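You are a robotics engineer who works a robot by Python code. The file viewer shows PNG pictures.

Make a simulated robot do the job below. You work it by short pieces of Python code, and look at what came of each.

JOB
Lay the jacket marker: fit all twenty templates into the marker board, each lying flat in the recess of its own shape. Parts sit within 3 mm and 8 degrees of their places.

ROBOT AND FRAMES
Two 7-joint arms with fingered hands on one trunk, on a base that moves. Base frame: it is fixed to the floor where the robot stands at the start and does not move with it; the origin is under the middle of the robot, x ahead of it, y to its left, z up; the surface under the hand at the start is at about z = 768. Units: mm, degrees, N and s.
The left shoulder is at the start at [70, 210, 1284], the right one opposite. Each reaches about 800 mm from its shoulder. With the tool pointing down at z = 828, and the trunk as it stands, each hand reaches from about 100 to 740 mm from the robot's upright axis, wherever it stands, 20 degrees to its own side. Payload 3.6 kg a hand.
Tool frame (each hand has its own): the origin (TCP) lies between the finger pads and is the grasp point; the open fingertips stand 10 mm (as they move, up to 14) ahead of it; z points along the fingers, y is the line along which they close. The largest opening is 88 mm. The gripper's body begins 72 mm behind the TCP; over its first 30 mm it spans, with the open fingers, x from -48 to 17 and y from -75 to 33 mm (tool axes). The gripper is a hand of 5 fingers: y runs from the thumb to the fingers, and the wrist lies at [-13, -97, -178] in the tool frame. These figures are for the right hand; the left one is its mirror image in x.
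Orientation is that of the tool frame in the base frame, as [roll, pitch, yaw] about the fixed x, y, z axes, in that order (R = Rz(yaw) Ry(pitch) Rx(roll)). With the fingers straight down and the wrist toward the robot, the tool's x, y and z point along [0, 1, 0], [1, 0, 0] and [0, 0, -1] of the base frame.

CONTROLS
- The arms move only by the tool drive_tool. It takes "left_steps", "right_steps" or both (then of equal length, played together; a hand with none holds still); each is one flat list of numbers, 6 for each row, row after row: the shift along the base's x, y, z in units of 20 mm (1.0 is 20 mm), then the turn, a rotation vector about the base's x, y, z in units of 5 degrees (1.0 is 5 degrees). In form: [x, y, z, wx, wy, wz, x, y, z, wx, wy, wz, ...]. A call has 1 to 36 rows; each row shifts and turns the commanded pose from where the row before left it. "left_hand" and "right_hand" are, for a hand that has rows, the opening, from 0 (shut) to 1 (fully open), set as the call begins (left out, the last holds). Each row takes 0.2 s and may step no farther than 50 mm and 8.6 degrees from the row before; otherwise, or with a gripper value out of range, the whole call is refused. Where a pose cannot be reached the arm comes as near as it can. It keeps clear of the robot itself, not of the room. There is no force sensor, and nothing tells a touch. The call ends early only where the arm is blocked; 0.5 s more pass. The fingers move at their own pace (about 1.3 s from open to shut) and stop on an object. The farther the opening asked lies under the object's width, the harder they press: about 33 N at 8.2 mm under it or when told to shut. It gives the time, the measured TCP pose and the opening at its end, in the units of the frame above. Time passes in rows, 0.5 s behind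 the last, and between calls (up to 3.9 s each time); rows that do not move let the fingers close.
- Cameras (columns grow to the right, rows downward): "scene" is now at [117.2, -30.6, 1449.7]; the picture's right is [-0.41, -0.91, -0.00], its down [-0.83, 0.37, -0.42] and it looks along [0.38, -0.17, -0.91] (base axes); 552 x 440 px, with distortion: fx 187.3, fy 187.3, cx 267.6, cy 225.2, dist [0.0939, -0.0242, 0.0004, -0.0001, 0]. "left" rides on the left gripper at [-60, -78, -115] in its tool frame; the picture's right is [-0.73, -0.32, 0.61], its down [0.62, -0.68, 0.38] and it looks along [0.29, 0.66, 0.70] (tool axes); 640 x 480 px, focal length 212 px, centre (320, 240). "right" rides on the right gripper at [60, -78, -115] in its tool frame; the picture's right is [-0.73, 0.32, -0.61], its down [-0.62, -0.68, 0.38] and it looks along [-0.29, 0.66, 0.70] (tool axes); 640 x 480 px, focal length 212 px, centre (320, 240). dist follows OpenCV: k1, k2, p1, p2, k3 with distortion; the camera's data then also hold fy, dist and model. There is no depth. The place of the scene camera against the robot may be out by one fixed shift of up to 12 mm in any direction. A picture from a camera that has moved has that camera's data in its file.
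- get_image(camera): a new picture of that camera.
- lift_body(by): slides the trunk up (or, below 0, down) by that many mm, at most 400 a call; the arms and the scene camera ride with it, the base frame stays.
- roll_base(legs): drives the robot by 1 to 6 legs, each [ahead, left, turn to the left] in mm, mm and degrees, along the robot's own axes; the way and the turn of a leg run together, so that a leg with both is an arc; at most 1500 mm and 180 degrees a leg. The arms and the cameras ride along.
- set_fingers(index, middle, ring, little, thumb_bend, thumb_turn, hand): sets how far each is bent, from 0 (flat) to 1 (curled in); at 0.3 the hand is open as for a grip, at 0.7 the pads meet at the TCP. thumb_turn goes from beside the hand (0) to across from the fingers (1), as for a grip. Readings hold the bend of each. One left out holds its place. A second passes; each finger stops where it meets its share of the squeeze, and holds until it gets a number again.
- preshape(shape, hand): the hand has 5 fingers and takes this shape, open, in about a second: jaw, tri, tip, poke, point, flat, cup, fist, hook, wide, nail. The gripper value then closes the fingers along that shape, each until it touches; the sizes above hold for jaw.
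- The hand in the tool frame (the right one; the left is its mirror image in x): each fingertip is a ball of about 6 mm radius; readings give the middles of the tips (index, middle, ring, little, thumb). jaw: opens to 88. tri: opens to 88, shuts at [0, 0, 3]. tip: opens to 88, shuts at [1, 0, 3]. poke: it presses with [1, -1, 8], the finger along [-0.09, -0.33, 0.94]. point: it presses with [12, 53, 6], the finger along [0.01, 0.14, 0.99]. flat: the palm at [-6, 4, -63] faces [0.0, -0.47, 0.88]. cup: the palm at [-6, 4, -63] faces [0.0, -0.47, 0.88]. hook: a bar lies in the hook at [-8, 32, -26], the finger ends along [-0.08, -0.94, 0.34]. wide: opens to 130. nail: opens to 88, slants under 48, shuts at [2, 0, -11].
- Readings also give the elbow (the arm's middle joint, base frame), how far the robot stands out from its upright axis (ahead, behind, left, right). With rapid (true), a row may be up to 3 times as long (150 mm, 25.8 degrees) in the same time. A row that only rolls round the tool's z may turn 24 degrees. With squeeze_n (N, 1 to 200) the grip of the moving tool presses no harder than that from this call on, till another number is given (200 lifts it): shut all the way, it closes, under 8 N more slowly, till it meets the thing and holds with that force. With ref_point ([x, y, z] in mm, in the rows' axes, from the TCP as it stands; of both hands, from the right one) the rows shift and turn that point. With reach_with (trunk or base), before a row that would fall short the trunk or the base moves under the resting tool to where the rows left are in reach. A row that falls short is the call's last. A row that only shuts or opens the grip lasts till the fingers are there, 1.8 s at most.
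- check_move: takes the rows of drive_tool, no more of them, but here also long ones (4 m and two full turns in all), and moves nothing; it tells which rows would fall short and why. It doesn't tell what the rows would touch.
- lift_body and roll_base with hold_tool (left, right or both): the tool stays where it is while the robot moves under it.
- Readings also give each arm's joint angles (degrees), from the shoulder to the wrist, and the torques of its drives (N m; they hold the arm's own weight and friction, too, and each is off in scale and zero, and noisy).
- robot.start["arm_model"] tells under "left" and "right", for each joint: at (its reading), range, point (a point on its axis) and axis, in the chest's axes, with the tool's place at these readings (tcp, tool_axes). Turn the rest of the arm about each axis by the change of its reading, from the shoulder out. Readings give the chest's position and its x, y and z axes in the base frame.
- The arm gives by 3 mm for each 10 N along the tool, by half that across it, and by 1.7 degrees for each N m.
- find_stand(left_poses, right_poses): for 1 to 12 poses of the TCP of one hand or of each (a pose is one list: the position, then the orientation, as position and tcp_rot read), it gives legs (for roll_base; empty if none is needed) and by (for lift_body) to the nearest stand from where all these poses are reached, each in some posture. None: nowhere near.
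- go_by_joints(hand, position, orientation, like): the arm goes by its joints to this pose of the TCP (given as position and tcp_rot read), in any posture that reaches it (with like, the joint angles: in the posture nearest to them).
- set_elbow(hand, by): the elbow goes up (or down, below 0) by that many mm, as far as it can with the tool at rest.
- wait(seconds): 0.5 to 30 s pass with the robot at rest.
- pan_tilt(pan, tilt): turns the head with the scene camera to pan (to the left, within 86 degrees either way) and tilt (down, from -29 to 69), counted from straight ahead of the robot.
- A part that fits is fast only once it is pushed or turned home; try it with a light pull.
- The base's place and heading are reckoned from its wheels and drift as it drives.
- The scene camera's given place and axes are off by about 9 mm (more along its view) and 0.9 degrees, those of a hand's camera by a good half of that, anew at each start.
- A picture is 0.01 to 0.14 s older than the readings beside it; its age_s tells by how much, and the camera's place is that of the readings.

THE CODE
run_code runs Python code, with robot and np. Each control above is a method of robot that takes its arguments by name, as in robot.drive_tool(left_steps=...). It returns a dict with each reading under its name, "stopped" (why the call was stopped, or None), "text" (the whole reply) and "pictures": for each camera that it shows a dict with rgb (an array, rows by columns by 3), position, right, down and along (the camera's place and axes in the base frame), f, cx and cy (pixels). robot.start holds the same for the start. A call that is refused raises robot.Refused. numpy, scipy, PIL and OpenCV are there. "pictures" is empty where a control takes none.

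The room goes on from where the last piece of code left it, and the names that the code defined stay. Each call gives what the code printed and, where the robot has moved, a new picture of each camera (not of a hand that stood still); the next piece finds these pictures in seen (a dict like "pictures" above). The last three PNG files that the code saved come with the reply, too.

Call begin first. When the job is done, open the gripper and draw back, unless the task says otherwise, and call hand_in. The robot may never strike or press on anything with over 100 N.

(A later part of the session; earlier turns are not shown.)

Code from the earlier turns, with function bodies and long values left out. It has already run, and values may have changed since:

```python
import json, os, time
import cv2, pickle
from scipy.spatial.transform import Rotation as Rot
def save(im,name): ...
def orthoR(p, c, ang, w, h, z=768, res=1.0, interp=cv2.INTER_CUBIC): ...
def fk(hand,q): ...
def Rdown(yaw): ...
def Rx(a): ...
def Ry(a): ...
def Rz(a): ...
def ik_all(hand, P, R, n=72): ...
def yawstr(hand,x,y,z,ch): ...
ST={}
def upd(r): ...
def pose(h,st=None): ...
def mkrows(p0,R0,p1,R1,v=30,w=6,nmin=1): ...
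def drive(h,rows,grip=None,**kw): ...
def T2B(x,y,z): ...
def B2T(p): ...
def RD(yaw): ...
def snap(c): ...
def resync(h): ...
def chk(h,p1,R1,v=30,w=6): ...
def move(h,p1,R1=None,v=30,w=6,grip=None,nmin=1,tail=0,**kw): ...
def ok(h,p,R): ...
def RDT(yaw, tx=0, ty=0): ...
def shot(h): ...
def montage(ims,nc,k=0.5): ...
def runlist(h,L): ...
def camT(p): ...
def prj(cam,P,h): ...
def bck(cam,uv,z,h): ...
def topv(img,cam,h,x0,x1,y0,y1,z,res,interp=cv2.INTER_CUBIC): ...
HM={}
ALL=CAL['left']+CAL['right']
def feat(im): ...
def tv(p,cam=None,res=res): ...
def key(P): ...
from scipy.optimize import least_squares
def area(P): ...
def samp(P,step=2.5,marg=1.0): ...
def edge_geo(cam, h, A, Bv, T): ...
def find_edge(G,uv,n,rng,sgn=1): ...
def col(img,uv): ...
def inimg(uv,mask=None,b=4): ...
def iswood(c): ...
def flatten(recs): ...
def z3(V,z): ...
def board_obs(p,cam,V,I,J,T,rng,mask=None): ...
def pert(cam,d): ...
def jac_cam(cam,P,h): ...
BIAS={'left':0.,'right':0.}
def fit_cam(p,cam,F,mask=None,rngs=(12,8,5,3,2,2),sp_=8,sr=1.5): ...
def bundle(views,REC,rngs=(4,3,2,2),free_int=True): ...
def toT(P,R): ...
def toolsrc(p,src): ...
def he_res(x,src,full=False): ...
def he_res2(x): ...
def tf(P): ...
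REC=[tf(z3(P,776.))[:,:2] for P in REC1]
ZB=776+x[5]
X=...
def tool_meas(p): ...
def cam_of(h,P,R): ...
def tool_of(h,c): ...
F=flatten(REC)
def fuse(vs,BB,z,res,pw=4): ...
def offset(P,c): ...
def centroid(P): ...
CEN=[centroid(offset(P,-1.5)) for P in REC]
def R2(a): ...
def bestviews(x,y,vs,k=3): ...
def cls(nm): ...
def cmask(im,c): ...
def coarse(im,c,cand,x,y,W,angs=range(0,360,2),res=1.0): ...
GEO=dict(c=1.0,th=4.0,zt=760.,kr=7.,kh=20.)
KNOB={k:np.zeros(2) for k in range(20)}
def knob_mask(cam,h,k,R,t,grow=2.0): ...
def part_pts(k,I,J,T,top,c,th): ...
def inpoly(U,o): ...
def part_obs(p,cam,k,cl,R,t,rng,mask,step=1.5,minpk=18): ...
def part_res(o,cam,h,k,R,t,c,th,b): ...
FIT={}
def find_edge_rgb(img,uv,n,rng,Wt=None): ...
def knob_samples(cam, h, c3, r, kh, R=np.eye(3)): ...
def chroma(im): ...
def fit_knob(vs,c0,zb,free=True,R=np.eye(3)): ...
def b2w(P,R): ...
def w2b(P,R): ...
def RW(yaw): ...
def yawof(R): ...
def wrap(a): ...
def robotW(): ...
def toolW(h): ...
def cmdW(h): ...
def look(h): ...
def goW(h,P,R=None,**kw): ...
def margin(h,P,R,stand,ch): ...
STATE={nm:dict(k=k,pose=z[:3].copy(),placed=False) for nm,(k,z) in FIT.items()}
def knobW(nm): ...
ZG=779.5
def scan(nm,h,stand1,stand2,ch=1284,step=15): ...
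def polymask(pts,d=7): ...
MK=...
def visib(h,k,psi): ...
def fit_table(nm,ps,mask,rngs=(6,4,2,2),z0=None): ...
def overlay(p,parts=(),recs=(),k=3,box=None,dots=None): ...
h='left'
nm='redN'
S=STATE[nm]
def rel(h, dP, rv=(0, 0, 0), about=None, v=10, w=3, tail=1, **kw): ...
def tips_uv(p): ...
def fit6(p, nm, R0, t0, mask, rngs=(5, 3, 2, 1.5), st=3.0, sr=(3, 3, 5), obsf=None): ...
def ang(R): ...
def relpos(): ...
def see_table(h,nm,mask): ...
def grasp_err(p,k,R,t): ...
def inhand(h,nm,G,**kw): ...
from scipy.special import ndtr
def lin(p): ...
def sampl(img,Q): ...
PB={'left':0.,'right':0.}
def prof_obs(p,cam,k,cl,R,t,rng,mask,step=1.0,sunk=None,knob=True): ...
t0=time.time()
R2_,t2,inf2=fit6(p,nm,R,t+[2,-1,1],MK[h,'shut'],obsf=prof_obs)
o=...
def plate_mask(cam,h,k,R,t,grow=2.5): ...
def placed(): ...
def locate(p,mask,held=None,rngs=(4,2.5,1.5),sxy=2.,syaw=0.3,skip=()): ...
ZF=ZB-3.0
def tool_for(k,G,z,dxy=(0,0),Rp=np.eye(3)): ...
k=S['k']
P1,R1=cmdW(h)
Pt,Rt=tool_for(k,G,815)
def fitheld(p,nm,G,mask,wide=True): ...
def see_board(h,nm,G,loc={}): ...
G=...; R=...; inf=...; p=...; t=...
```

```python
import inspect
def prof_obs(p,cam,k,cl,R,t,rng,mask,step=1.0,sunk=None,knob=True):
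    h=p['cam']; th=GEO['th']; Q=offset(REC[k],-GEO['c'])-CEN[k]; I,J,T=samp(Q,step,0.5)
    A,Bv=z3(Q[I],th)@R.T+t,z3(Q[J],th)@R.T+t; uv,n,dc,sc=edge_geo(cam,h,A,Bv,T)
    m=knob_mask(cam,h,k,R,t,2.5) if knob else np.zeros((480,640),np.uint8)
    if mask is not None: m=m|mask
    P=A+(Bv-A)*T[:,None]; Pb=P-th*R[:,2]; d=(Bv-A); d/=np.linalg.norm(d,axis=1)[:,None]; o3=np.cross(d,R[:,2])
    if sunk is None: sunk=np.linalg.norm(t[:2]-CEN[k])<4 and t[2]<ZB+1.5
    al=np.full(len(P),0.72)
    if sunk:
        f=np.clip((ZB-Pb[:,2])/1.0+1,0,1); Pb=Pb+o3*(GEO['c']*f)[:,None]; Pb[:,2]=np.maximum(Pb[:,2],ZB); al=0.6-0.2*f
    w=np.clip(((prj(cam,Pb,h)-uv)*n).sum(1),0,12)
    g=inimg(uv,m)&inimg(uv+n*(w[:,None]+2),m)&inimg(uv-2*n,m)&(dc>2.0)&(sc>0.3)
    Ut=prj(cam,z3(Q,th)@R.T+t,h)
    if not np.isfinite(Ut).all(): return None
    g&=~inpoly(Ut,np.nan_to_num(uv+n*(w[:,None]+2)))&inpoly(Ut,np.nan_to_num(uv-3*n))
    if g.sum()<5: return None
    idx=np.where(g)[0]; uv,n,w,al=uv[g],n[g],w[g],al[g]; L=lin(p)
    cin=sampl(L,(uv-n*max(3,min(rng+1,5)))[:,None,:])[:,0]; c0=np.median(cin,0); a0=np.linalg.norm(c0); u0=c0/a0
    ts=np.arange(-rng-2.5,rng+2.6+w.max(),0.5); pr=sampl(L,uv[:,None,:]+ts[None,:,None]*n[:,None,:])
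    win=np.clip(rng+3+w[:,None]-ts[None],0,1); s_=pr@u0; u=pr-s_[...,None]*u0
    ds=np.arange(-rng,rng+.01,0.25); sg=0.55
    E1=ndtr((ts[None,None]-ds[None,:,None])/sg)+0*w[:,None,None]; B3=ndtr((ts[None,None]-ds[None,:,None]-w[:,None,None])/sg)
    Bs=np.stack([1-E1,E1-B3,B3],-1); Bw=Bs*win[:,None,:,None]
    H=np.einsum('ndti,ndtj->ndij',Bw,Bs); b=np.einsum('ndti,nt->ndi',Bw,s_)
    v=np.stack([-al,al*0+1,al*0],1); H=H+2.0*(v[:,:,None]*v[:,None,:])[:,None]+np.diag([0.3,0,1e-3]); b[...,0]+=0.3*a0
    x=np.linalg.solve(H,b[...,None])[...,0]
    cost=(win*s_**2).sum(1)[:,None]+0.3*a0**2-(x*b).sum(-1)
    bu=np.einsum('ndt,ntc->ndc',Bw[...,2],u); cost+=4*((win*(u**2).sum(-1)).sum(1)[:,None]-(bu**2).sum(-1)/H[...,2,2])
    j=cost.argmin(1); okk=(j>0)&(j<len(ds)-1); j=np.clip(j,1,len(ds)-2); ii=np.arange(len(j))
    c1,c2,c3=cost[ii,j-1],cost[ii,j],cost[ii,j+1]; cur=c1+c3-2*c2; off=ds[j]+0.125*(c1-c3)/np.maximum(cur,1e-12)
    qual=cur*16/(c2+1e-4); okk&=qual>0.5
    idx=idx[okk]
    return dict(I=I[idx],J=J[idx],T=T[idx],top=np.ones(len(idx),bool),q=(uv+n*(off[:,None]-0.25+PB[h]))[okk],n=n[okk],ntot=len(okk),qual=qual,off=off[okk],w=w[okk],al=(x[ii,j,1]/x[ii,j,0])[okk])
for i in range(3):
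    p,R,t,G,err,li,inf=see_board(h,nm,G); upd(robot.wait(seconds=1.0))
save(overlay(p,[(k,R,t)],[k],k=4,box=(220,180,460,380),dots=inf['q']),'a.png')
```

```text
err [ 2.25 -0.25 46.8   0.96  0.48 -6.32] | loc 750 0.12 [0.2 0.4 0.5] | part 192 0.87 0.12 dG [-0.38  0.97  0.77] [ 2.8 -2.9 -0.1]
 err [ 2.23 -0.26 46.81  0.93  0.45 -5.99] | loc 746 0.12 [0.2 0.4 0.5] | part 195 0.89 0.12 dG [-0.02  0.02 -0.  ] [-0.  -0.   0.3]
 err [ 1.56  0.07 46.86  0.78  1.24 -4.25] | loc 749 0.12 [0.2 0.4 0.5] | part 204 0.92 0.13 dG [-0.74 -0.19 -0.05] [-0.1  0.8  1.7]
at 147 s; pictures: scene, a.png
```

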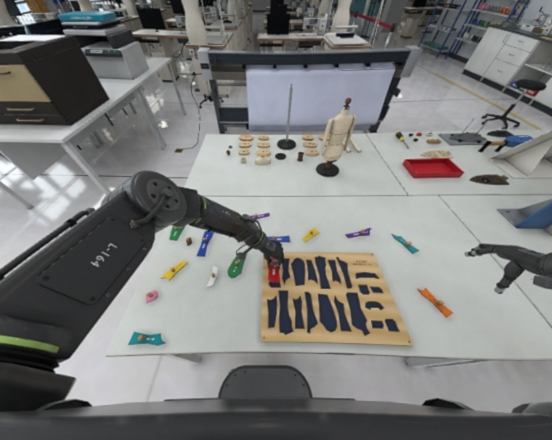

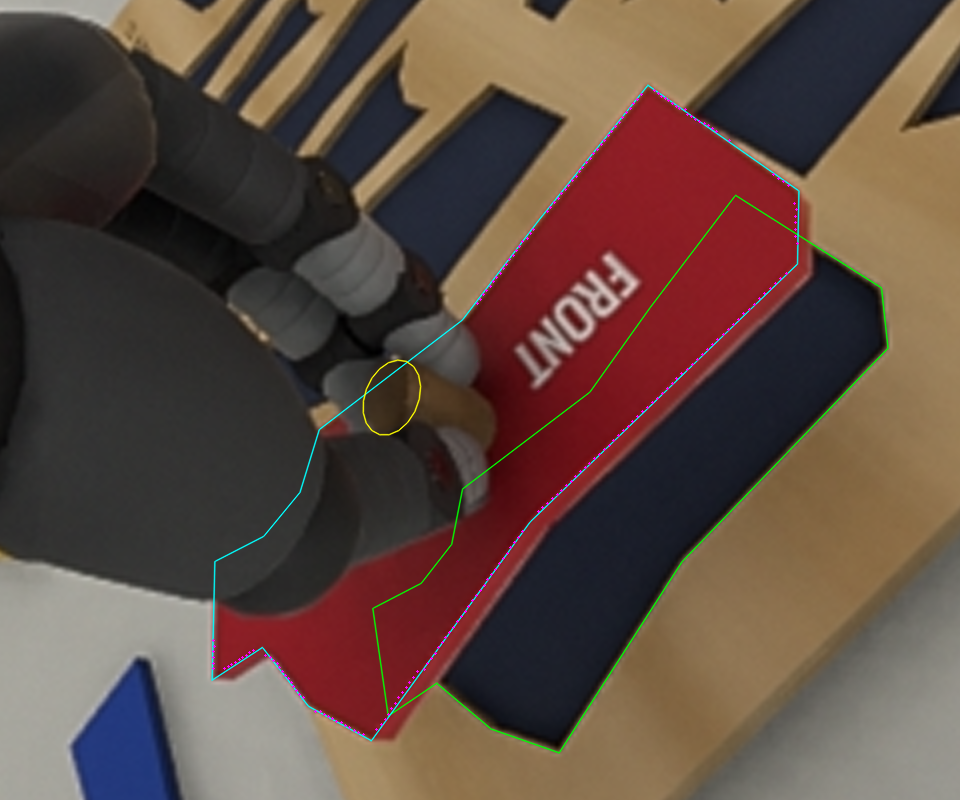

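```python
for i in range(12):
    p,R,t,G,err,li,inf=see_board(h,nm,G); upd(robot.wait(seconds=0.8)); print('     ',ST['time'],ST['left_gripper_width'],[ST['left_fingertips'][j] for j in(0,1,4)],ST['left_bend'])
```

```text
err [ 1.54  0.08 46.84  0.77  1.25 -4.24] | loc 745 0.12 [0.2 0.4 0.5] | part 204 0.92 0.14 dG [-0.01 -0.   -0.01] [-0. -0.  0.]
      147.6 2.8 [[-8.2, 7.8, 2.4], [6.9, 5.9, 3.5], [0.7, -8.8, 2.1]] [0.68, 0.7, 1.0, 1.0, 0.67, 1.0]
 err [ 1.54  0.07 46.84  0.78  1.23 -4.23] | loc 745 0.12 [0.2 0.4 0.5] | part 204 0.92 0.14 dG [-0.  0.  0.] [ 0. -0.  0.]
      148.4 2.8 [[-8.2, 7.8, 2.4], [6.9, 5.9, 3.5], [0.7, -8.8, 2.1]] [0.68, 0.7, 1.0, 1.0, 0.67, 1.0]
 err [ 1.55  0.08 46.85  0.79  1.24 -4.24] | loc 744 0.12 [0.2 0.4 0.5] | part 204 0.92 0.13 dG [ 0. -0.  0.] [ 0.  0. -0.]
      149.2 2.8 [[-8.2, 7.8, 2.4], [6.9, 5.9, 3.5], [0.7, -8.8, 2.1]] [0.68, 0.7, 1.0, 1.0, 0.67, 1.0]
 err [ 1.56  0.08 46.84  0.78  1.25 -4.25] | loc 745 0.12 [0.3 0.4 0.5] | part 204 0.92 0.13 dG [ 0.01  0.   -0.  ] [-0.  0. -0.]
      150.0 2.8 [[-8.2, 7.8, 2.4], [6.9, 5.9, 3.5], [0.7, -8.8, 2.1]] [0.68, 0.7, 1.0, 1.0, 0.67, 1.0]
 err [ 1.53  0.06 46.84  0.78  1.25 -4.26] | loc 744 0.12 [0.2 0.4 0.5] | part 204 0.92 0.13 dG [-0.01 -0.   -0.01] [ 0.  0. -0.]
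      150.8 2.8 [[-8.2, 7.8, 2.4], [6.9, 5.9, 3.5], [0.7, -8.8, 2.1]] [0.68, 0.7, 1.0, 1.0, 0.67, 1.0]
 err [ 1.55  0.07 46.84  0.78  1.25 -4.25] | loc 745 0.12 [0.2 0.4 0.5] | part 204 0.92 0.12 dG [0. 0. 0.] [-0. -0.  0.]
      151.6 2.8 [[-8.2, 7.8, 2.4], [6.9, 5.9, 3.5], [0.7, -8.8, 2.1]] [0.68, 0.7, 1.0, 1.0, 0.67, 1.0]
 err [ 1.55  0.08 46.85  0.79  1.26 -4.25] | loc 747 0.12 [0.2 0.4 0.5] | part 205 0.91 0.13 dG [ 0.   -0.01 -0.  ] [ 0.  0. -0.]
      152.4 2.8 [[-8.2, 7.8, 2.4], [6.9, 5.9, 3.5], [0.7, -8.8, 2.1]] [0.68, 0.7, 1.0, 1.0, 0.67, 1.0]
 err [ 1.54  0.07 46.84  0.79  1.27 -4.27] | loc 746 0.12 [0.2 0.4 0.5] | part 206 0.92 0.14 dG [ 0.   -0.   -0.01] [ 0.  0. -0.]
      153.2 2.8 [[-8.2, 7.8, 2.4], [6.9, 5.9, 3.5], [0.7, -8.8, 2.1]] [0.68, 0.7, 1.0, 1.0, 0.67, 1.0]
 err [ 1.55  0.07 46.84  0.77  1.25 -4.25] | loc 747 0.12 [0.2 0.4 0.5] | part 205 0.92 0.14 dG [0.   0.01 0.01] [-0. -0.  0.]
      154.0 2.8 [[-8.2, 7.8, 2.4], [6.9, 5.9, 3.5], [0.7, -8.8, 2.1]] [0.68, 0.7, 1.0, 1.0, 0.67, 1.0]
 err [ 1.56  0.09 46.84  0.78  1.25 -4.24] | loc 747 0.12 [0.2 0.5 0.5] | part 204 0.92 0.14 dG [-0.   -0.01  0.  ] [0. 0. 0.]
      154.8 2.8 [[-8.2, 7.8, 2.4], [6.9, 5.9, 3.5], [0.7, -8.8, 2.1]] [0.68, 0.7, 1.0, 1.0, 0.67, 1.0]
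 err [ 1.56  0.08 46.85  0.79  1.25 -4.24] | loc 745 0.12 [0.3 0.4 0.5] | part 204 0.91 0.13 dG [-0.   -0.   -0.01] [ 0. -0.  0.]
      155.6 2.8 [[-8.2, 7.8, 2.4], [6.9, 5.9, 3.5], [0.7, -8.8, 2.1]] [0.68, 0.7, 1.0, 1.0, 0.67, 1.0]
 err [ 1.54  0.07 46.84  0.79  1.26 -4.26] | loc 744 0.12 [0.2 0.4 0.5] | part 204 0.92 0.13 dG [-0.   -0.   -0.01] [ 0.  0. -0.]
      156.4 2.8 [[-8.2, 7.8, 2.4], [6.9, 5.9, 3.5], [0.7, -8.8, 2.1]] [0.68, 0.7, 1.0, 1.0, 0.67, 1.0]
at 156 s; pictures: scene
```

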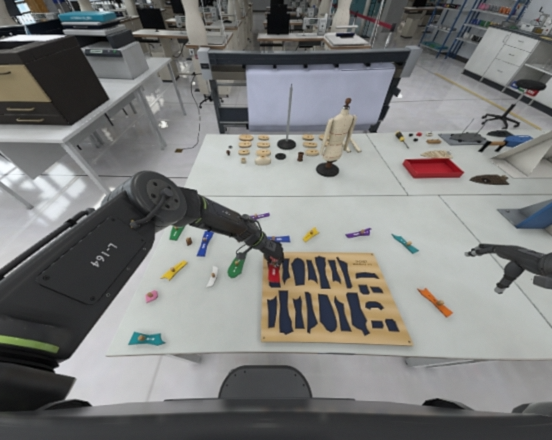

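```python
def correct(h,k,R,t,zrel,gain=1.0,tilt=True,v=8,dxy=(0,0),tail=1):
    Rg=np.eye(3) if tilt else Rz(-np.radians(ang(R)[2]))@R
    rv=np.degrees(Rot.from_matrix(Rg@R.T).as_rotvec())*gain; d=np.r_[CEN[k]+dxy,ZF+zrel]-t; d[:2]*=gain
    Pm=LASTP['tool'][0] if 'tool' in LASTP else LASTP['tool0'][0]
    d=d+(Rot.from_rotvec(np.radians(rv)).as_matrix()-np.eye(3))@(Pm-t)
    return rel(h,d,rv,v=v,tail=tail)
def misfit(k,R,t):
    # largest overlap (mm) of the plate's bottom outline with the recess wall; <0 = fits
    Q=offset(REC[k],-GEO['c'])-CEN[k]; W=(z3(Q,0)@R.T+t)[:,:2]; d=np.roll(REC[k],-1,0)-REC[k]; n=np.stack([d[:,1],-d[:,0]],1)/np.linalg.norm(d,axis=1)[:,None]
    return float(max(((W-REC[k])*n).sum(1).max(),((np.roll(W,-1,0)-REC[k])*n).sum(1).max()))
def zrange(k,R,t):
    z=(z3(REC[k]-CEN[k],0)@R.T+t)[:,2]-ZF; return float(z.min()),float(z.max())
for zr in(14,6,5,5,5):
    LASTP=p; correct(h,k,R,t,zr); p,R,t,G,err,li,inf=see_board(h,nm,G); print('   misfit',round(misfit(k,R,t),2),np.round(zrange(k,R,t),1))
    if zr<6 and misfit(k,R,t)<0: break
save(overlay(p,[(k,R,t)],[k],k=4,box=(220,180,460,380),dots=inf['q']),'a.png')
```

```text
err [ 0.21  0.66 11.85 -0.04 -0.14  0.32] | loc 676 0.12 [0.6 0.3 0.1] | part 199 0.91 0.1 dG [-0.17 -0.16 -0.02] [-0.  -0.1  0.5]
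   misfit 0.64 [11.7 12. ]
 err [-0.9   0.89  5.22 -3.8  -0.1  -0.07] | loc 652 0.12 [-0.1 -0.3  0.6] | part 214 0.95 0.13 dG [-0.05 -0.67  0.13] [-3.8  0.  -0.4]
   misfit 0.84 [3.3 7. ]
 err [ 0.4  -0.66  7.08  3.81  0.04  0.6 ] | loc 752 0.12 [0.1 0.1 0.2] | part 206 0.93 0.1 dG [ 0.    0.62 -0.11] [ 4.  -0.1  0.6]
   misfit 0.89 [5.3 9. ]
 err [-0.29 -0.02  3.55 -2.03 -0.39  0.11] | loc 650 0.13 [-0.2  0.8 -0.4] | part 216 0.95 0.11 dG [-0.18 -0.33  0.34] [-2.3 -0.5  0.6]
   misfit -0.14 [2.5 4.8]
at 160 s; pictures: scene, left, a.png
```

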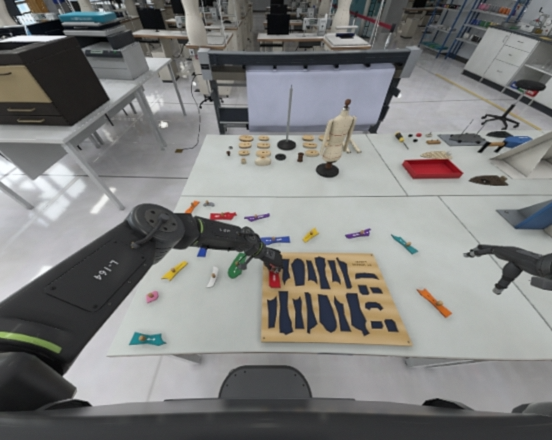

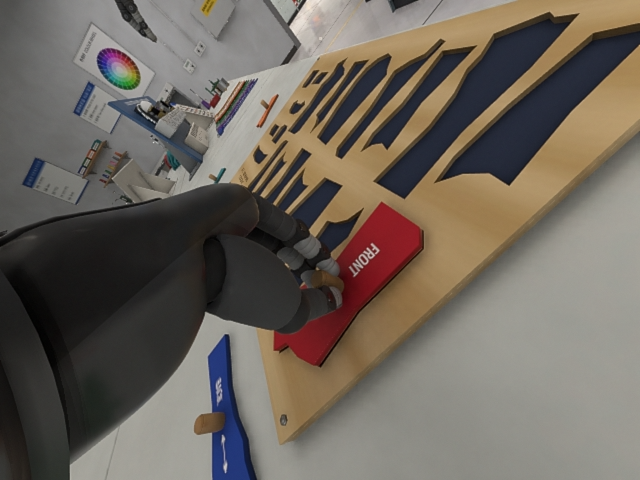

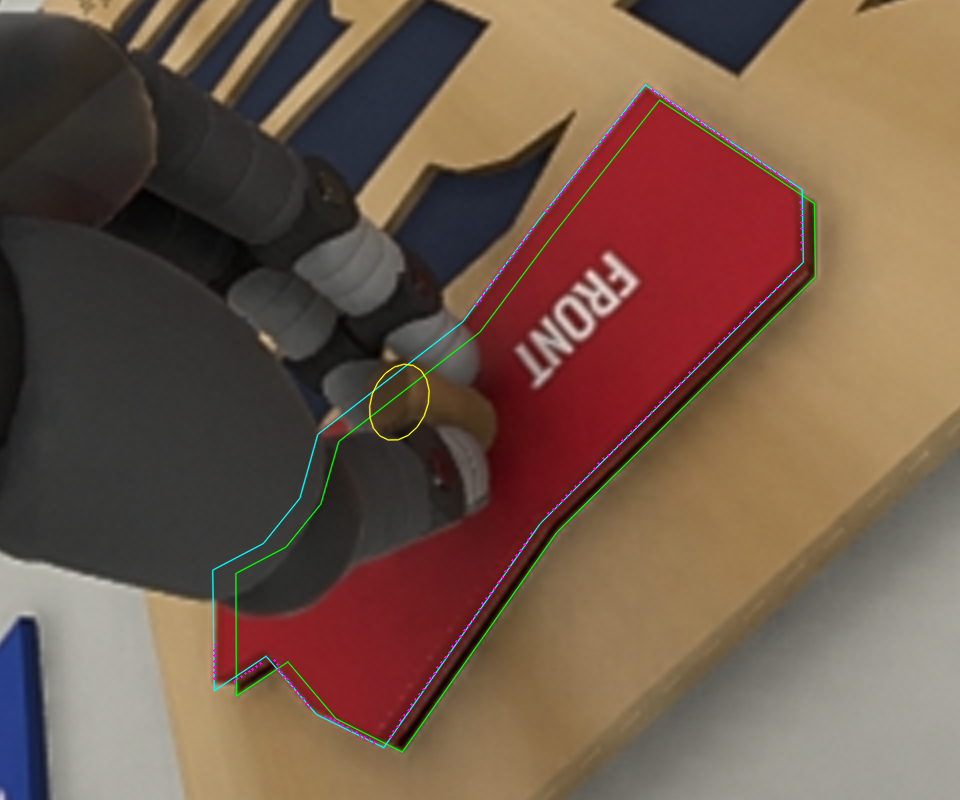

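```python
DBG=[p]
rel(h,[0,0,-4.2],v=2,tail=1); p,R,t,G,err,li,inf=see_board(h,nm,G); print('   misfit',round(misfit(k,R,t),2),np.round(zrange(k,R,t),1)); DBG.append(p)
save(np.hstack([overlay(p,[(k,R,t)],[k],k=4,box=(250,190,440,380),dots=inf['q']),overlay(p,k=4,box=(250,190,440,380))]),'a.png')
```

```text
err [-0.11 -0.02 -0.59 -3.44 -0.55  0.01] | loc 646 0.12 [ 0.2  0.1 -0.4] | part 219 1.0 0.08 dG [-0.22 -0.31 -0.4 ] [-1.3 -0.1 -0.1]
   misfit -0.34 [-2.3  1.3]
at 162 s; pictures: scene, left, a.png
```

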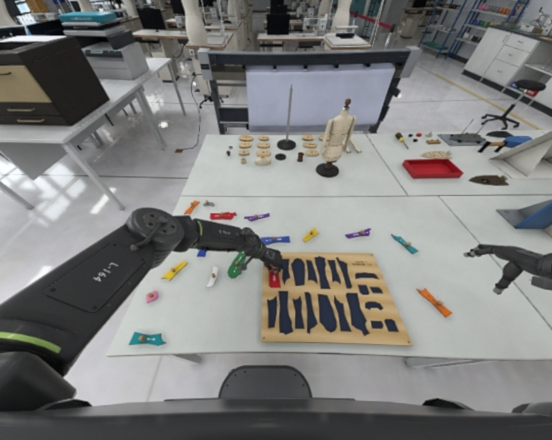

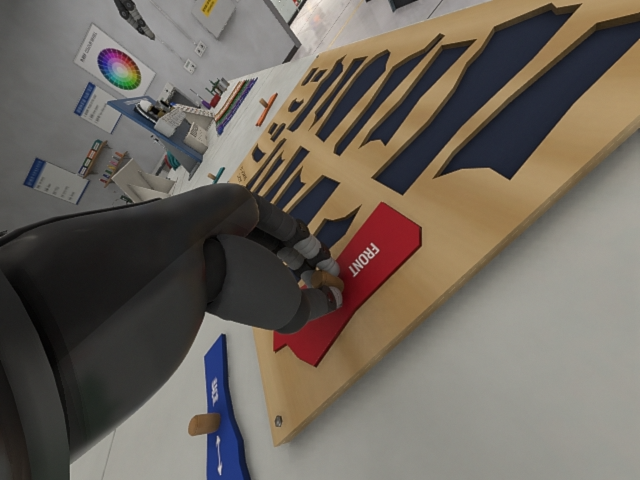

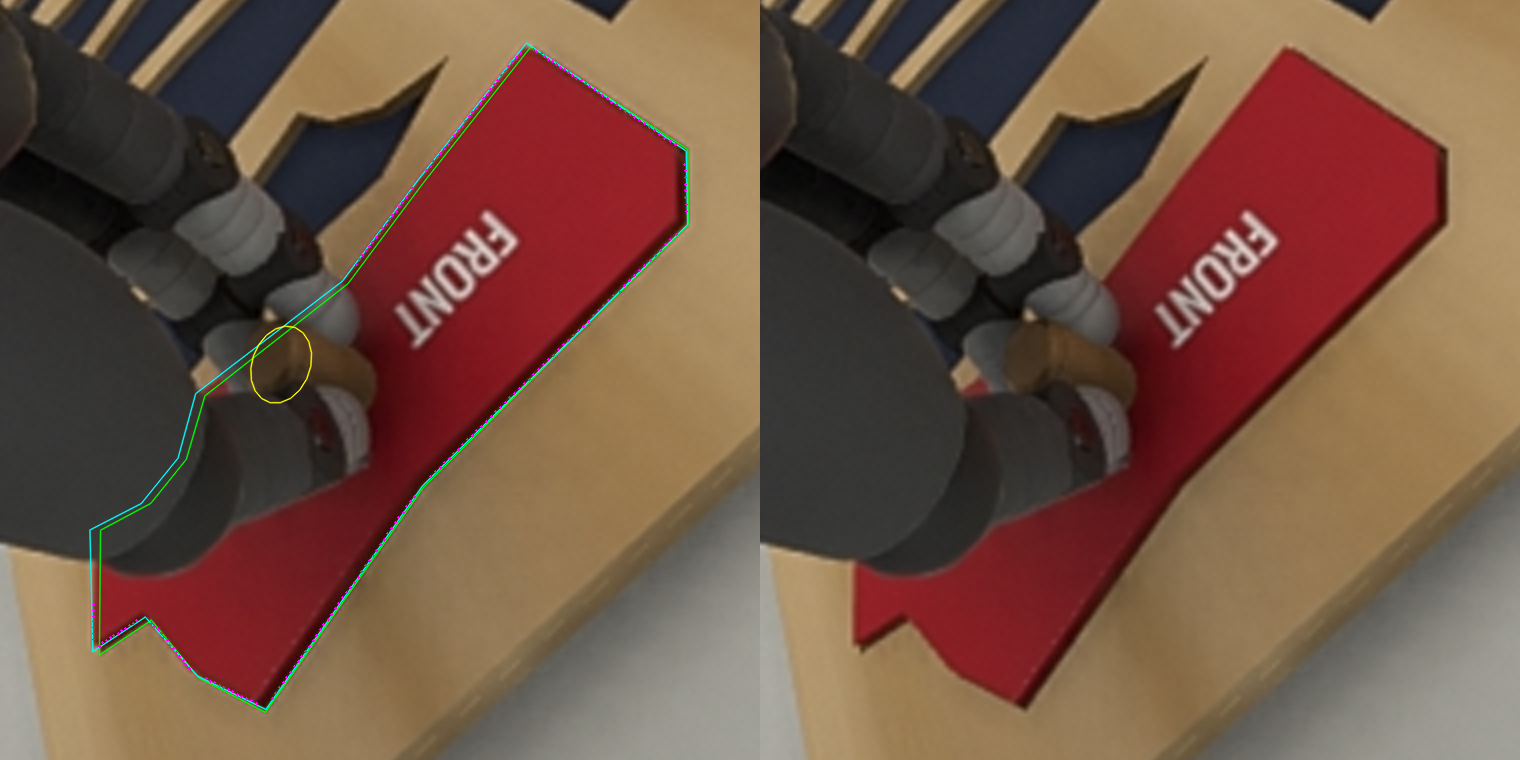

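```python
DARK=np.array([0.008,0.008,0.010])
def prof_obs(p,cam,k,cl,R,t,rng,mask,step=1.0,sunk=None,knob=True):
    h=p['cam']; th=GEO['th']; Q=offset(REC[k],-GEO['c'])-CEN[k]; I,J,T=samp(Q,step,0.5)
    A,Bv=z3(Q[I],th)@R.T+t,z3(Q[J],th)@R.T+t; uv,n,dc,sc=edge_geo(cam,h,A,Bv,T)
    m=knob_mask(cam,h,k,R,t,2.5) if knob else np.zeros((480,640),np.uint8)
    if mask is not None: m=m|mask
    P=A+(Bv-A)*T[:,None]; Pb=P-th*R[:,2]
    near=np.linalg.norm(t[:2]-CEN[k])<6 and t[2]<ZB+8 and abs(ang(R)[2])<10
    al=np.full(len(P),0.7); rr=np.full(len(P),-20.)
    if near:
        al=np.clip(0.3+0.06*(Pb[:,2]-ZB),0.2,0.7)
        f=np.clip((P[:,2]-ZB)/th,0.15,1); Pb=P-(f*th)[:,None]*R[:,2]
        a_,b_=prj(cam,z3(REC[k][I],ZB),h),prj(cam,z3(REC[k][J],ZB),h); e=b_-a_; cr=lambda x,y:x[:,0]*y[:,1]-x[:,1]*y[:,0]
        rr=np.nan_to_num(cr(a_-uv,e)/cr(n,e),nan=-20).clip(-20,20)
    w=np.clip(((prj(cam,Pb,h)-uv)*n).sum(1),0,12)
    g=inimg(uv,m)&inimg(uv+n*(w[:,None]+2),m)&inimg(uv-2*n,m)&(dc>2.0)&(sc>0.3)
    Ut=prj(cam,z3(Q,th)@R.T+t,h)
    if not np.isfinite(Ut).all(): return None
    g&=~inpoly(Ut,np.nan_to_num(uv+n*(w[:,None]+2)))&inpoly(Ut,np.nan_to_num(uv-3*n))
    if g.sum()<5: return None
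    idx=np.where(g)[0]; uv,n,w,al,rr=uv[g],n[g],w[g],al[g],rr[g]; L=lin(p)
    cin=sampl(L,(uv-n*max(3,min(rng+1,5)))[:,None,:])[:,0]; c0=np.median(cin,0); a0=np.linalg.norm(c0); u0=c0/a0
    end=rng+3+np.where((rr>w)&(rr<w+4),rr,w)
    ts=np.arange(-rng-2.5,end.max(),0.5); pr=sampl(L,uv[:,None,:]+ts[None,:,None]*n[:,None,:])
    win=np.clip(end[:,None]-ts[None],0,1)*(a0+0.04)/(np.linalg.norm(pr,axis=2)+0.04); s_=pr@u0; u=pr-s_[...,None]*u0
    ds=np.arange(-rng,rng+.01,0.25); sg=0.55; T3=ts[None,None]; b1=ds[None,:,None]+0*w[:,None,None]; b2=b1+w[:,None,None]; b3=np.maximum(b2,rr[:,None,None])
    E1=ndtr((T3-b1)/sg); E2=ndtr((T3-b2)/sg); E3=ndtr((T3-b3)/sg)
    Bs=np.stack([1-E1,E1-E2,E3],-1); Bw=Bs*win[:,None,:,None]; y=s_[:,None,:]-(E2-E3)*(DARK@u0)
    H=np.einsum('ndti,ndtj->ndij',Bw,Bs); b=np.einsum('ndti,ndt->ndi',Bw,y)
    v=np.stack([-al,al*0+1,al*0],1); H=H+2.0*(v[:,:,None]*v[:,None,:])[:,None]+np.diag([0.3,0,1e-3]); b[...,0]+=0.3*a0
    x=np.linalg.solve(H,b[...,None])[...,0]
    cost=(win[:,None,:]*y**2).sum(-1)+0.3*a0**2-(x*b).sum(-1)
    bu=np.einsum('ndt,ntc->ndc',Bw[...,2],u); cost+=3*((win*(u**2).sum(-1)).sum(1)[:,None]-(bu**2).sum(-1)/H[...,2,2])
    j=cost.argmin(1); okk=(j>0)&(j<len(ds)-1); j=np.clip(j,1,len(ds)-2); ii=np.arange(len(j))
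    c1,c2,c3=cost[ii,j-1],cost[ii,j],cost[ii,j+1]; cur=c1+c3-2*c2; off=ds[j]+0.125*(c1-c3)/np.maximum(cur,1e-12)
    qual=cur*16/(c2+1e-4); okk&=qual>0.4
    idx=idx[okk]
    return dict(I=I[idx],J=J[idx],T=T[idx],top=np.ones(len(idx),bool),q=(uv+n*(off[:,None]-0.25+PB[h]))[okk],n=n[okk],ntot=len(okk),qual=qual,off=off[okk],w=w[okk],al=(x[ii,j,1]/x[ii,j,0])[okk])
ims=[]
for q in DBG:
  for z0 in(0,3):
    R,t,inf=fit6(q,nm,np.eye(3),np.r_[CEN[k],ZF+z0],MK[h,'shut'],obsf=prof_obs,rngs=(4,3,2,1.5,1.5),st=2,sr=(2,2,2))
    print((t-np.r_[CEN[k],ZF]).round(2),ang(R).round(2),inf['n'],inf['fr'],inf['e'],inf['sd'])
  ims.append(overlay(q,[(k,R,t)],[k],k=4,box=(250,190,440,380),dots=inf['q']))
save(np.hstack(ims),'a.png')
for nm2,(k2,z) in FIT.items():
    out=[]
    for q in bestviews(z[0],z[1],ALL,2):
        o=prof_obs(q,q['c'],k2,cls(nm2),Rz(np.radians(z[2])),np.r_[z[:2],GEO['zt']],2,HM[q['cam']])
        if o and len(o['q'])>5: out.append((q['cam'][0],round(len(o['q'])/o['ntot'],2),round(float(o['off'].mean()),2),round(float(o['off'].std()),2)))
    print(nm2,out)
```

```text
[-0.67 -0.2   2.99] [-2.34 -1.46  1.54] 188 0.78 0.32 [0.12 0.09 0.13 0.2  0.21 0.15]
[-0.17 -0.36  3.94] [ 0.38  0.12 -0.43] 215 0.98 0.07 [0.07 0.05 0.08 0.12 0.14 0.09]
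[ 0.35 -0.72 -0.6 ] [ 0.14 -0.25  0.03] 218 0.98 0.12 [0.07 0.06 0.09 0.13 0.15 0.1 ]
[ 0.35 -0.71 -0.6 ] [ 0.15 -0.24  0.03] 218 0.98 0.11 [0.07 0.06 0.09 0.13 0.15 0.1 ]
orangeL [('l', 1.0, 0.03, 0.13)]
grey [('l', 1.0, 0.07, 0.1)]
redF [('l', 1.0, -0.04, 0.18), ('l', 1.0, 0.03, 0.34)]
purpleL [('l', 1.0, -0.08, 0.39), ('l', 1.0, -0.05, 0.35)]
greenF [('l', 1.0, 0.02, 0.11), ('l', 1.0, -0.09, 0.48)]
pinkF [('l', 1.0, -0.07, 0.25), ('l', 1.0, -0.11, 0.31)]
brown1 [('l', 1.0, -0.08, 0.18), ('l', 1.0, 0.08, 0.34)]
blueL [('l', 1.0, 0.0, 0.37), ('l', 1.0, -0.03, 0.4)]
brown2 [('l', 1.0, -0.05, 0.28), ('l', 1.0, -0.24, 0.45)]
blueM [('l', 1.0, -0.17, 0.14), ('l', 1.0, -0.02, 0.09)]
yellowM [('l', 1.0, 0.06, 0.08), ('r', 0.99, 0.06, 0.14)]
greenN [('l', 1.0, -0.07, 0.37), ('l', 1.0, -0.01, 0.11)]
yellowL [('l', 1.0, -0.16, 0.29), ('l', 0.99, -0.04, 0.94)]
white [('l', 0.99, -0.43, 0.36), ('l', 0.95, -0.44, 0.41)]
pinkN [('l', 1.0, 0.0, 0.13), ('l', 0.47, 0.16, 1.28)]
redN [('l', 1.0, -0.17, 0.14), ('l', 1.0, -0.14, 0.19)]
tealL [('l', 1.0, -0.25, 0.26), ('r', 1.0, 0.0, 0.14)]
purpleR [('r', 1.0, -0.08, 0.14), ('r', 1.0, -0.08, 0.3)]
tealR [('r', 1.0, 0.01, 0.33), ('r', 1.0, -0.04, 0.09)]
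orangeR [('r', 1.0, -0.09, 0.1), ('r', 1.0, 0.1, 0.32)]
at 162 s; pictures: a.png
```

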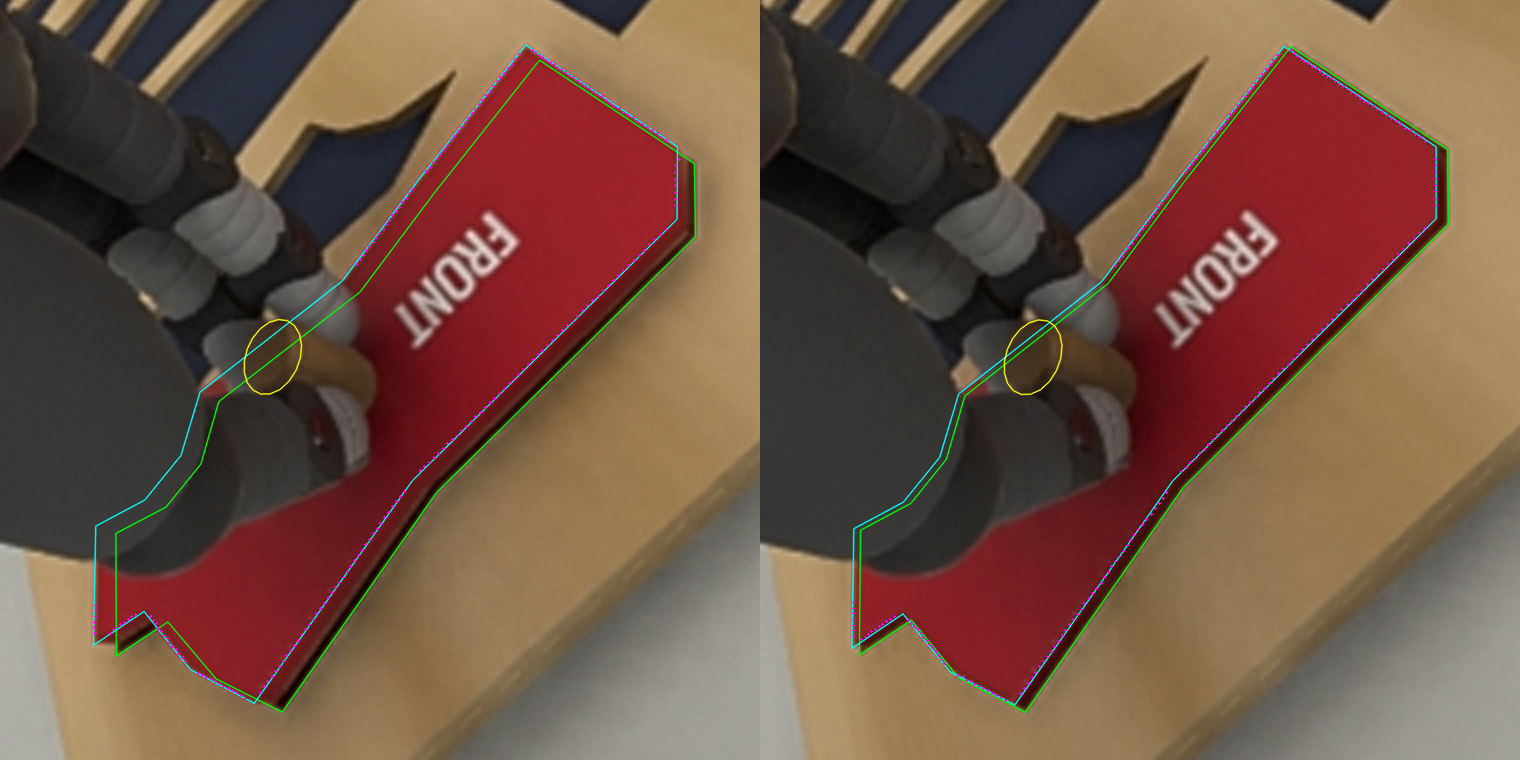

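```python
rel(h,[0,0,-0.8],v=2,tail=0)
drive(h,[[0]*6],grip=0.28); print(ST['left_gripper_width'])
rel(h,[0,0,30],v=10,tail=2)
S.update(placed=True,R=np.eye(3),t=np.r_[CEN[k],ZF])
PV=[]
def pv(h,mask,skip):
    p=look(h); li=locate(p,mask,skip=skip); print(li['n'],li['e'],li.get('d')); PV.append(p); return p
pv(h,MK[h,'open'],[nm])
for x,y,z,yaw in[(430,-120,830,-60),(420,-90,830,0),(440,-60,830,50)]:
    if ok(h,*w2b(np.array([x,y,z]),RW(yaw))): goW(h,[x,y,z],RW(yaw),tail=2); pv(h,MK[h,'open'],[nm])
def fit_multi(nm,ps,masks,R0,t0,freec=False,rngs=(3,2,1.5,1.5)):
    k=STATE[nm]['k']; x=np.zeros(7); c0=GEO['c']
    ps_=lambda x:(Rot.from_rotvec(np.radians(x[3:6])).as_matrix()@R0,t0+x[:3])
    for rng in rngs:
        obs=[(p,prof_obs(p,p['c'],k,cls(nm),*ps_(x),rng,m)) for p,m in zip(ps,masks)]; obs=[(p,o) for p,o in obs if o and len(o['q'])>5]
        if not obs: return R0,t0,dict(n=0,e=9,fr=0,c=c0)
        def f(x): return np.concatenate([part_res(o,p['c'],p['cam'],k,*ps_(x),c0+x[6],GEO['th'],-0.25) for p,o in obs]+[x*0.35/np.r_[3,3,3,3,3,3,1 if freec else 1e-3]])
        x=least_squares(f,x,loss='cauchy',f_scale=0.3).x
    r=f(x)[:-7]; return *ps_(x),dict(n=len(r),e=round(float(1.48*np.median(np.abs(r))),2),fr=round(float((np.abs(r)<0.7).sum()/sum(o['ntot'] for p,o in obs)),2),c=round(float(c0+x[6]),2))
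R,t,inf=fit_multi(nm,PV,[MK[h,'open']]*len(PV),np.eye(3),np.r_[CEN[k],ZF],True); print((t-np.r_[CEN[k],ZF]).round(2),ang(R).round(2),inf)
save(montage([overlay(q,[(k,R,t)],[k],k=2,box=(220,130,560,430)) for q in PV],2,1),'a.png')
```

```text
24.2
736 0.12 [-0.1  0.2  0.1]
1091 0.14 [-0.7 -0.1 -1.4]
392 0.11 [ 0.1 -0.4 -0.7]
99 0.12 [ 0.2 -0.4 -0.4]
[-0.42  0.38  0.13] [ 0.27  0.14 -0.31] {'n': 991, 'e': 0.17, 'fr': 0.98, 'c': 0.68}
at 172 s; pictures: scene, left, a.png
```

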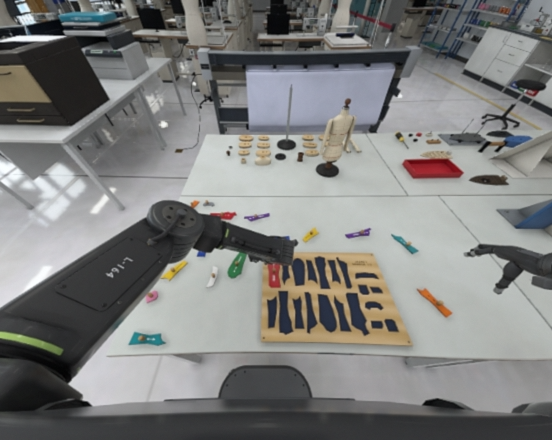

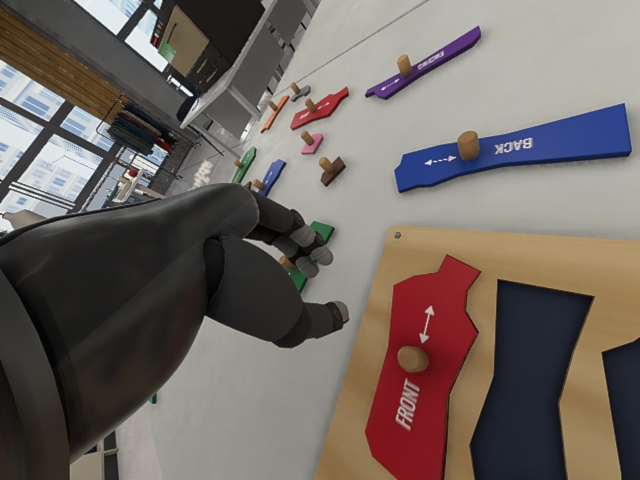

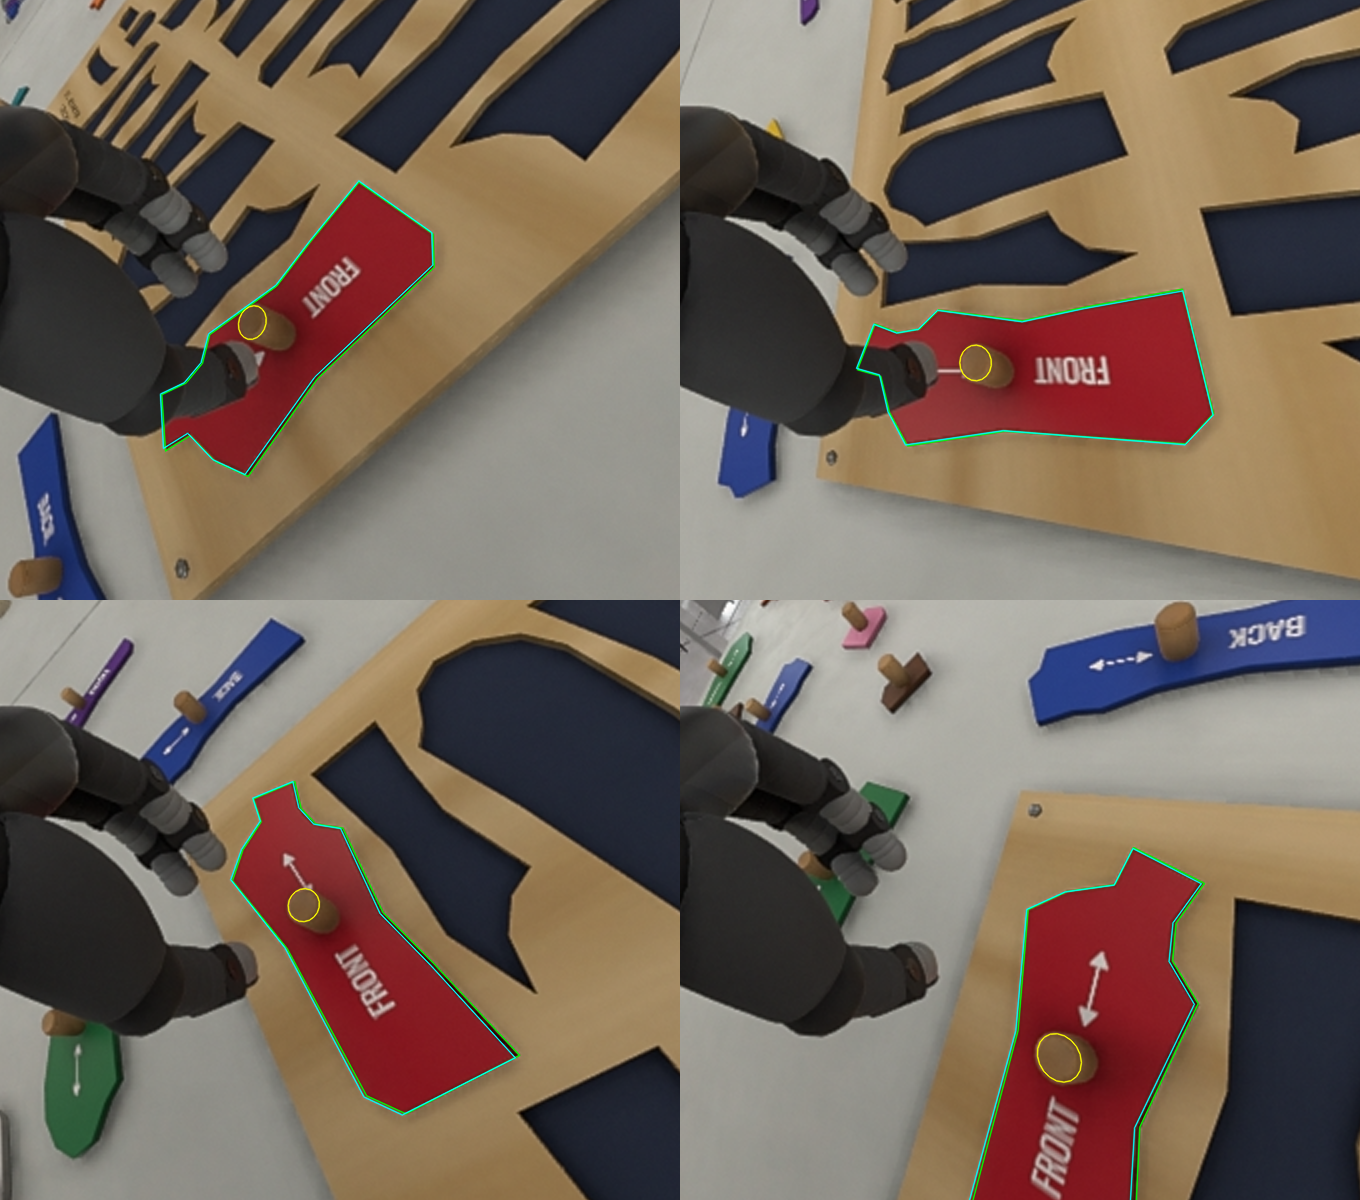

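```python
GEO['c']=0.65
R,t,inf=fit_multi(nm,PV,[MK[h,'open']]*len(PV),R,t); print((t-np.r_[CEN[k],ZF]).round(2),ang(R).round(2),inf)
S.update(R=Rz(np.radians(ang(R)[2])),t=np.r_[t[:2],ZF]); S['pose']=np.r_[t[:2],ang(R)[2]]
def side(img,h,x0):
    ys,zs=np.meshgrid(np.arange(-70,70,0.2),np.arange(-70,20,0.2)); P=np.stack([np.full_like(ys,x0),ys,zs],-1)
    uv=np.nan_to_num(prj(X[h],P,h),nan=-9).astype(np.float32); im=cv2.remap(img,uv[...,0],uv[...,1],cv2.INTER_CUBIC); im=(255*(im/255.)**0.6).astype(np.uint8)
    for y in range(-60,70,10): cv2.line(im,((y+70)*5,0),((y+70)*5,450),(255,0,0) if y else(0,255,0),1); cv2.putText(im,str(y),((y+70)*5+2,440),0,0.4,(255,255,0),1)
    for z in range(-60,20,10): cv2.line(im,(0,(z+70)*5),(700,(z+70)*5),(255,0,0) if z else(0,255,0),1); cv2.putText(im,str(z),(2,(z+70)*5-2),0,0.4,(255,255,0),1)
    return im
save(np.vstack([np.hstack([side(PV[-1]['rgb'],h,0),side(DBG[0]['rgb'],h,0)]),np.hstack([side(PV[-1]['rgb'],h,-7),side(DBG[0]['rgb'],h,-7)])]),'a.png')
```

```text
[-0.4   0.38  0.09] [ 0.35  0.2  -0.3 ] {'n': 986, 'e': 0.18, 'fr': 0.99, 'c': 0.65}
at 172 s; pictures: a.png
```

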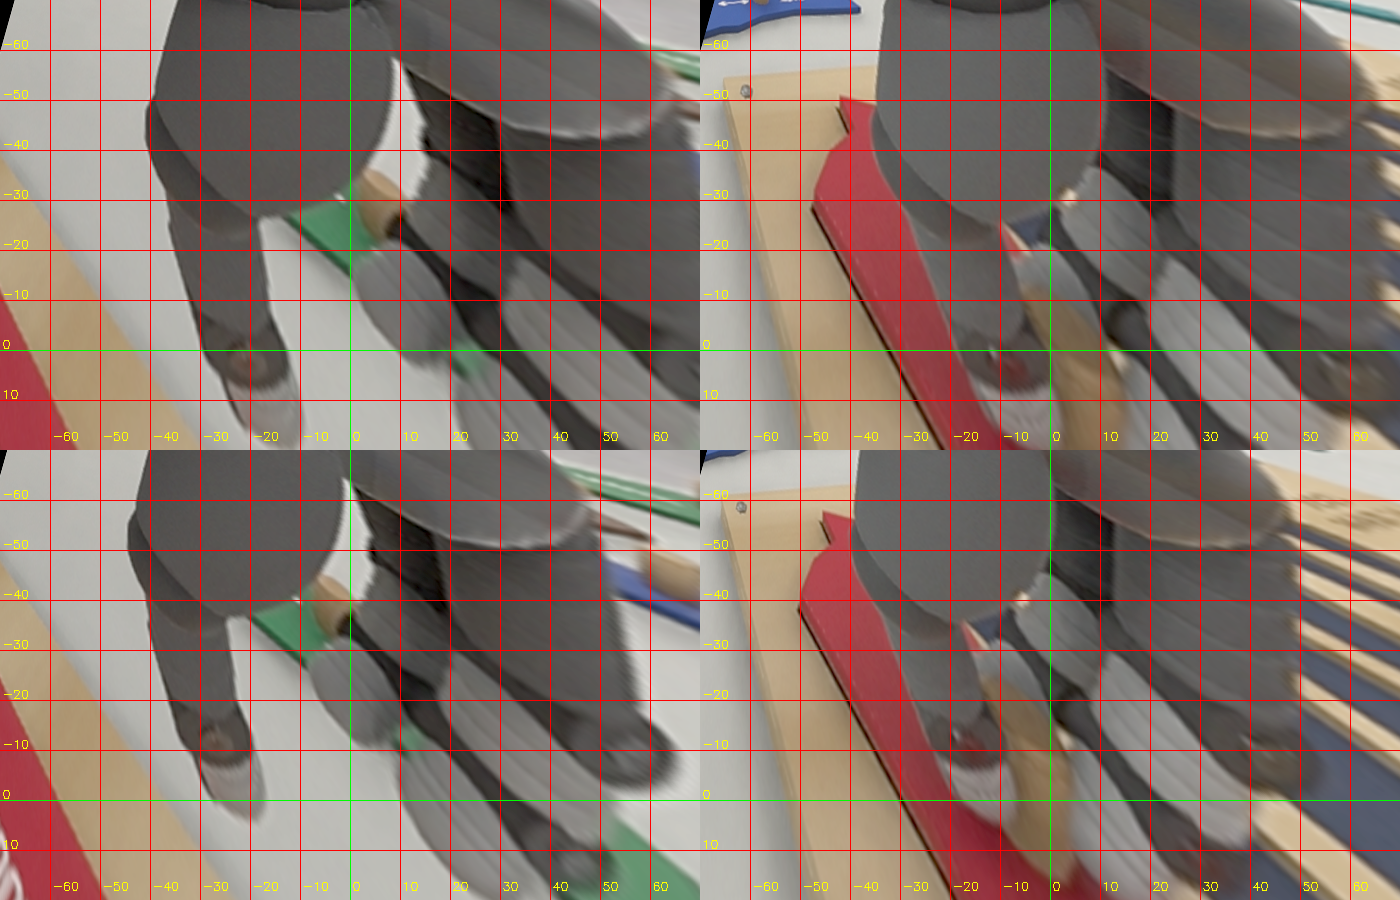

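```python
MK['right','shut']=MK['left','shut'][:,::-1].copy(); MK['right','open']=MK['left','open'][:,::-1].copy()
def best_plan(nm,h,s1,s2,ch1=1284,ch2=None,step=15):
    S=STATE[nm]; k=S['k']; a=np.r_[knobW(nm),ZG]; b=np.r_[CEN[k]+KNOB[k],ZG+8]; out=[]
    for psi in range(-180,180,step):
        m2=margin(h,b,RW(psi),s2,ch2 or ch1)[0]
        if m2<3: continue
        m1=margin(h,a,RW(psi+S['pose'][2]),s1,ch1)[0]
        if m1<3: continue
        v=visib(h,k,psi); out.append((round(min(m1,m2,25)+30*v,1),psi,round(wrap(psi+S['pose'][2])),round(m1),round(m2),round(float(v),2)))
    return sorted(out,reverse=True)
t0=time.time(); rb=robotW()
for nm in STATE:
    if STATE[nm]['placed']: continue
    for hh in('left','right'):
        o=best_plan(nm,hh,rb,rb,1254)
        if o: print(nm,STATE[nm]['k'],hh,[tuple(map(float,x)) for x in o[:2]])
print(time.time()-t0)
```

```text
blueM 8 right [(36.4, 105.0, 20.0, 20.0, 40.0, 0.56), (34.2, 90.0, 5.0, 20.0, 35.0, 0.47)]
greenN 2 left [(27.3, -90.0, 73.0, 6.0, 19.0, 0.71), (25.5, -105.0, 58.0, 9.0, 3.0, 0.74)]
greenN 2 right [(23.7, -75.0, 88.0, 16.0, 4.0, 0.64), (17.9, -90.0, 73.0, 24.0, 5.0, 0.44)]
yellowL 7 left [(47.1, -135.0, 10.0, 46.0, 30.0, 0.74), (46.7, -150.0, -5.0, 55.0, 25.0, 0.72)]
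white 14 right [(16.1, 105.0, 9.0, 5.0, 8.0, 0.37)]
tealL 1 left [(42.5, -90.0, -3.0, 27.0, 27.0, 0.58), (39.3, -75.0, 12.0, 24.0, 31.0, 0.51)]
orangeR 5 right [(39.6, 90.0, -63.0, 41.0, 31.0, 0.49), (39.2, 75.0, -78.0, 31.0, 40.0, 0.47)]
3.3914759159088135
at 172 s; pictures: none, as the robot has not moved
```

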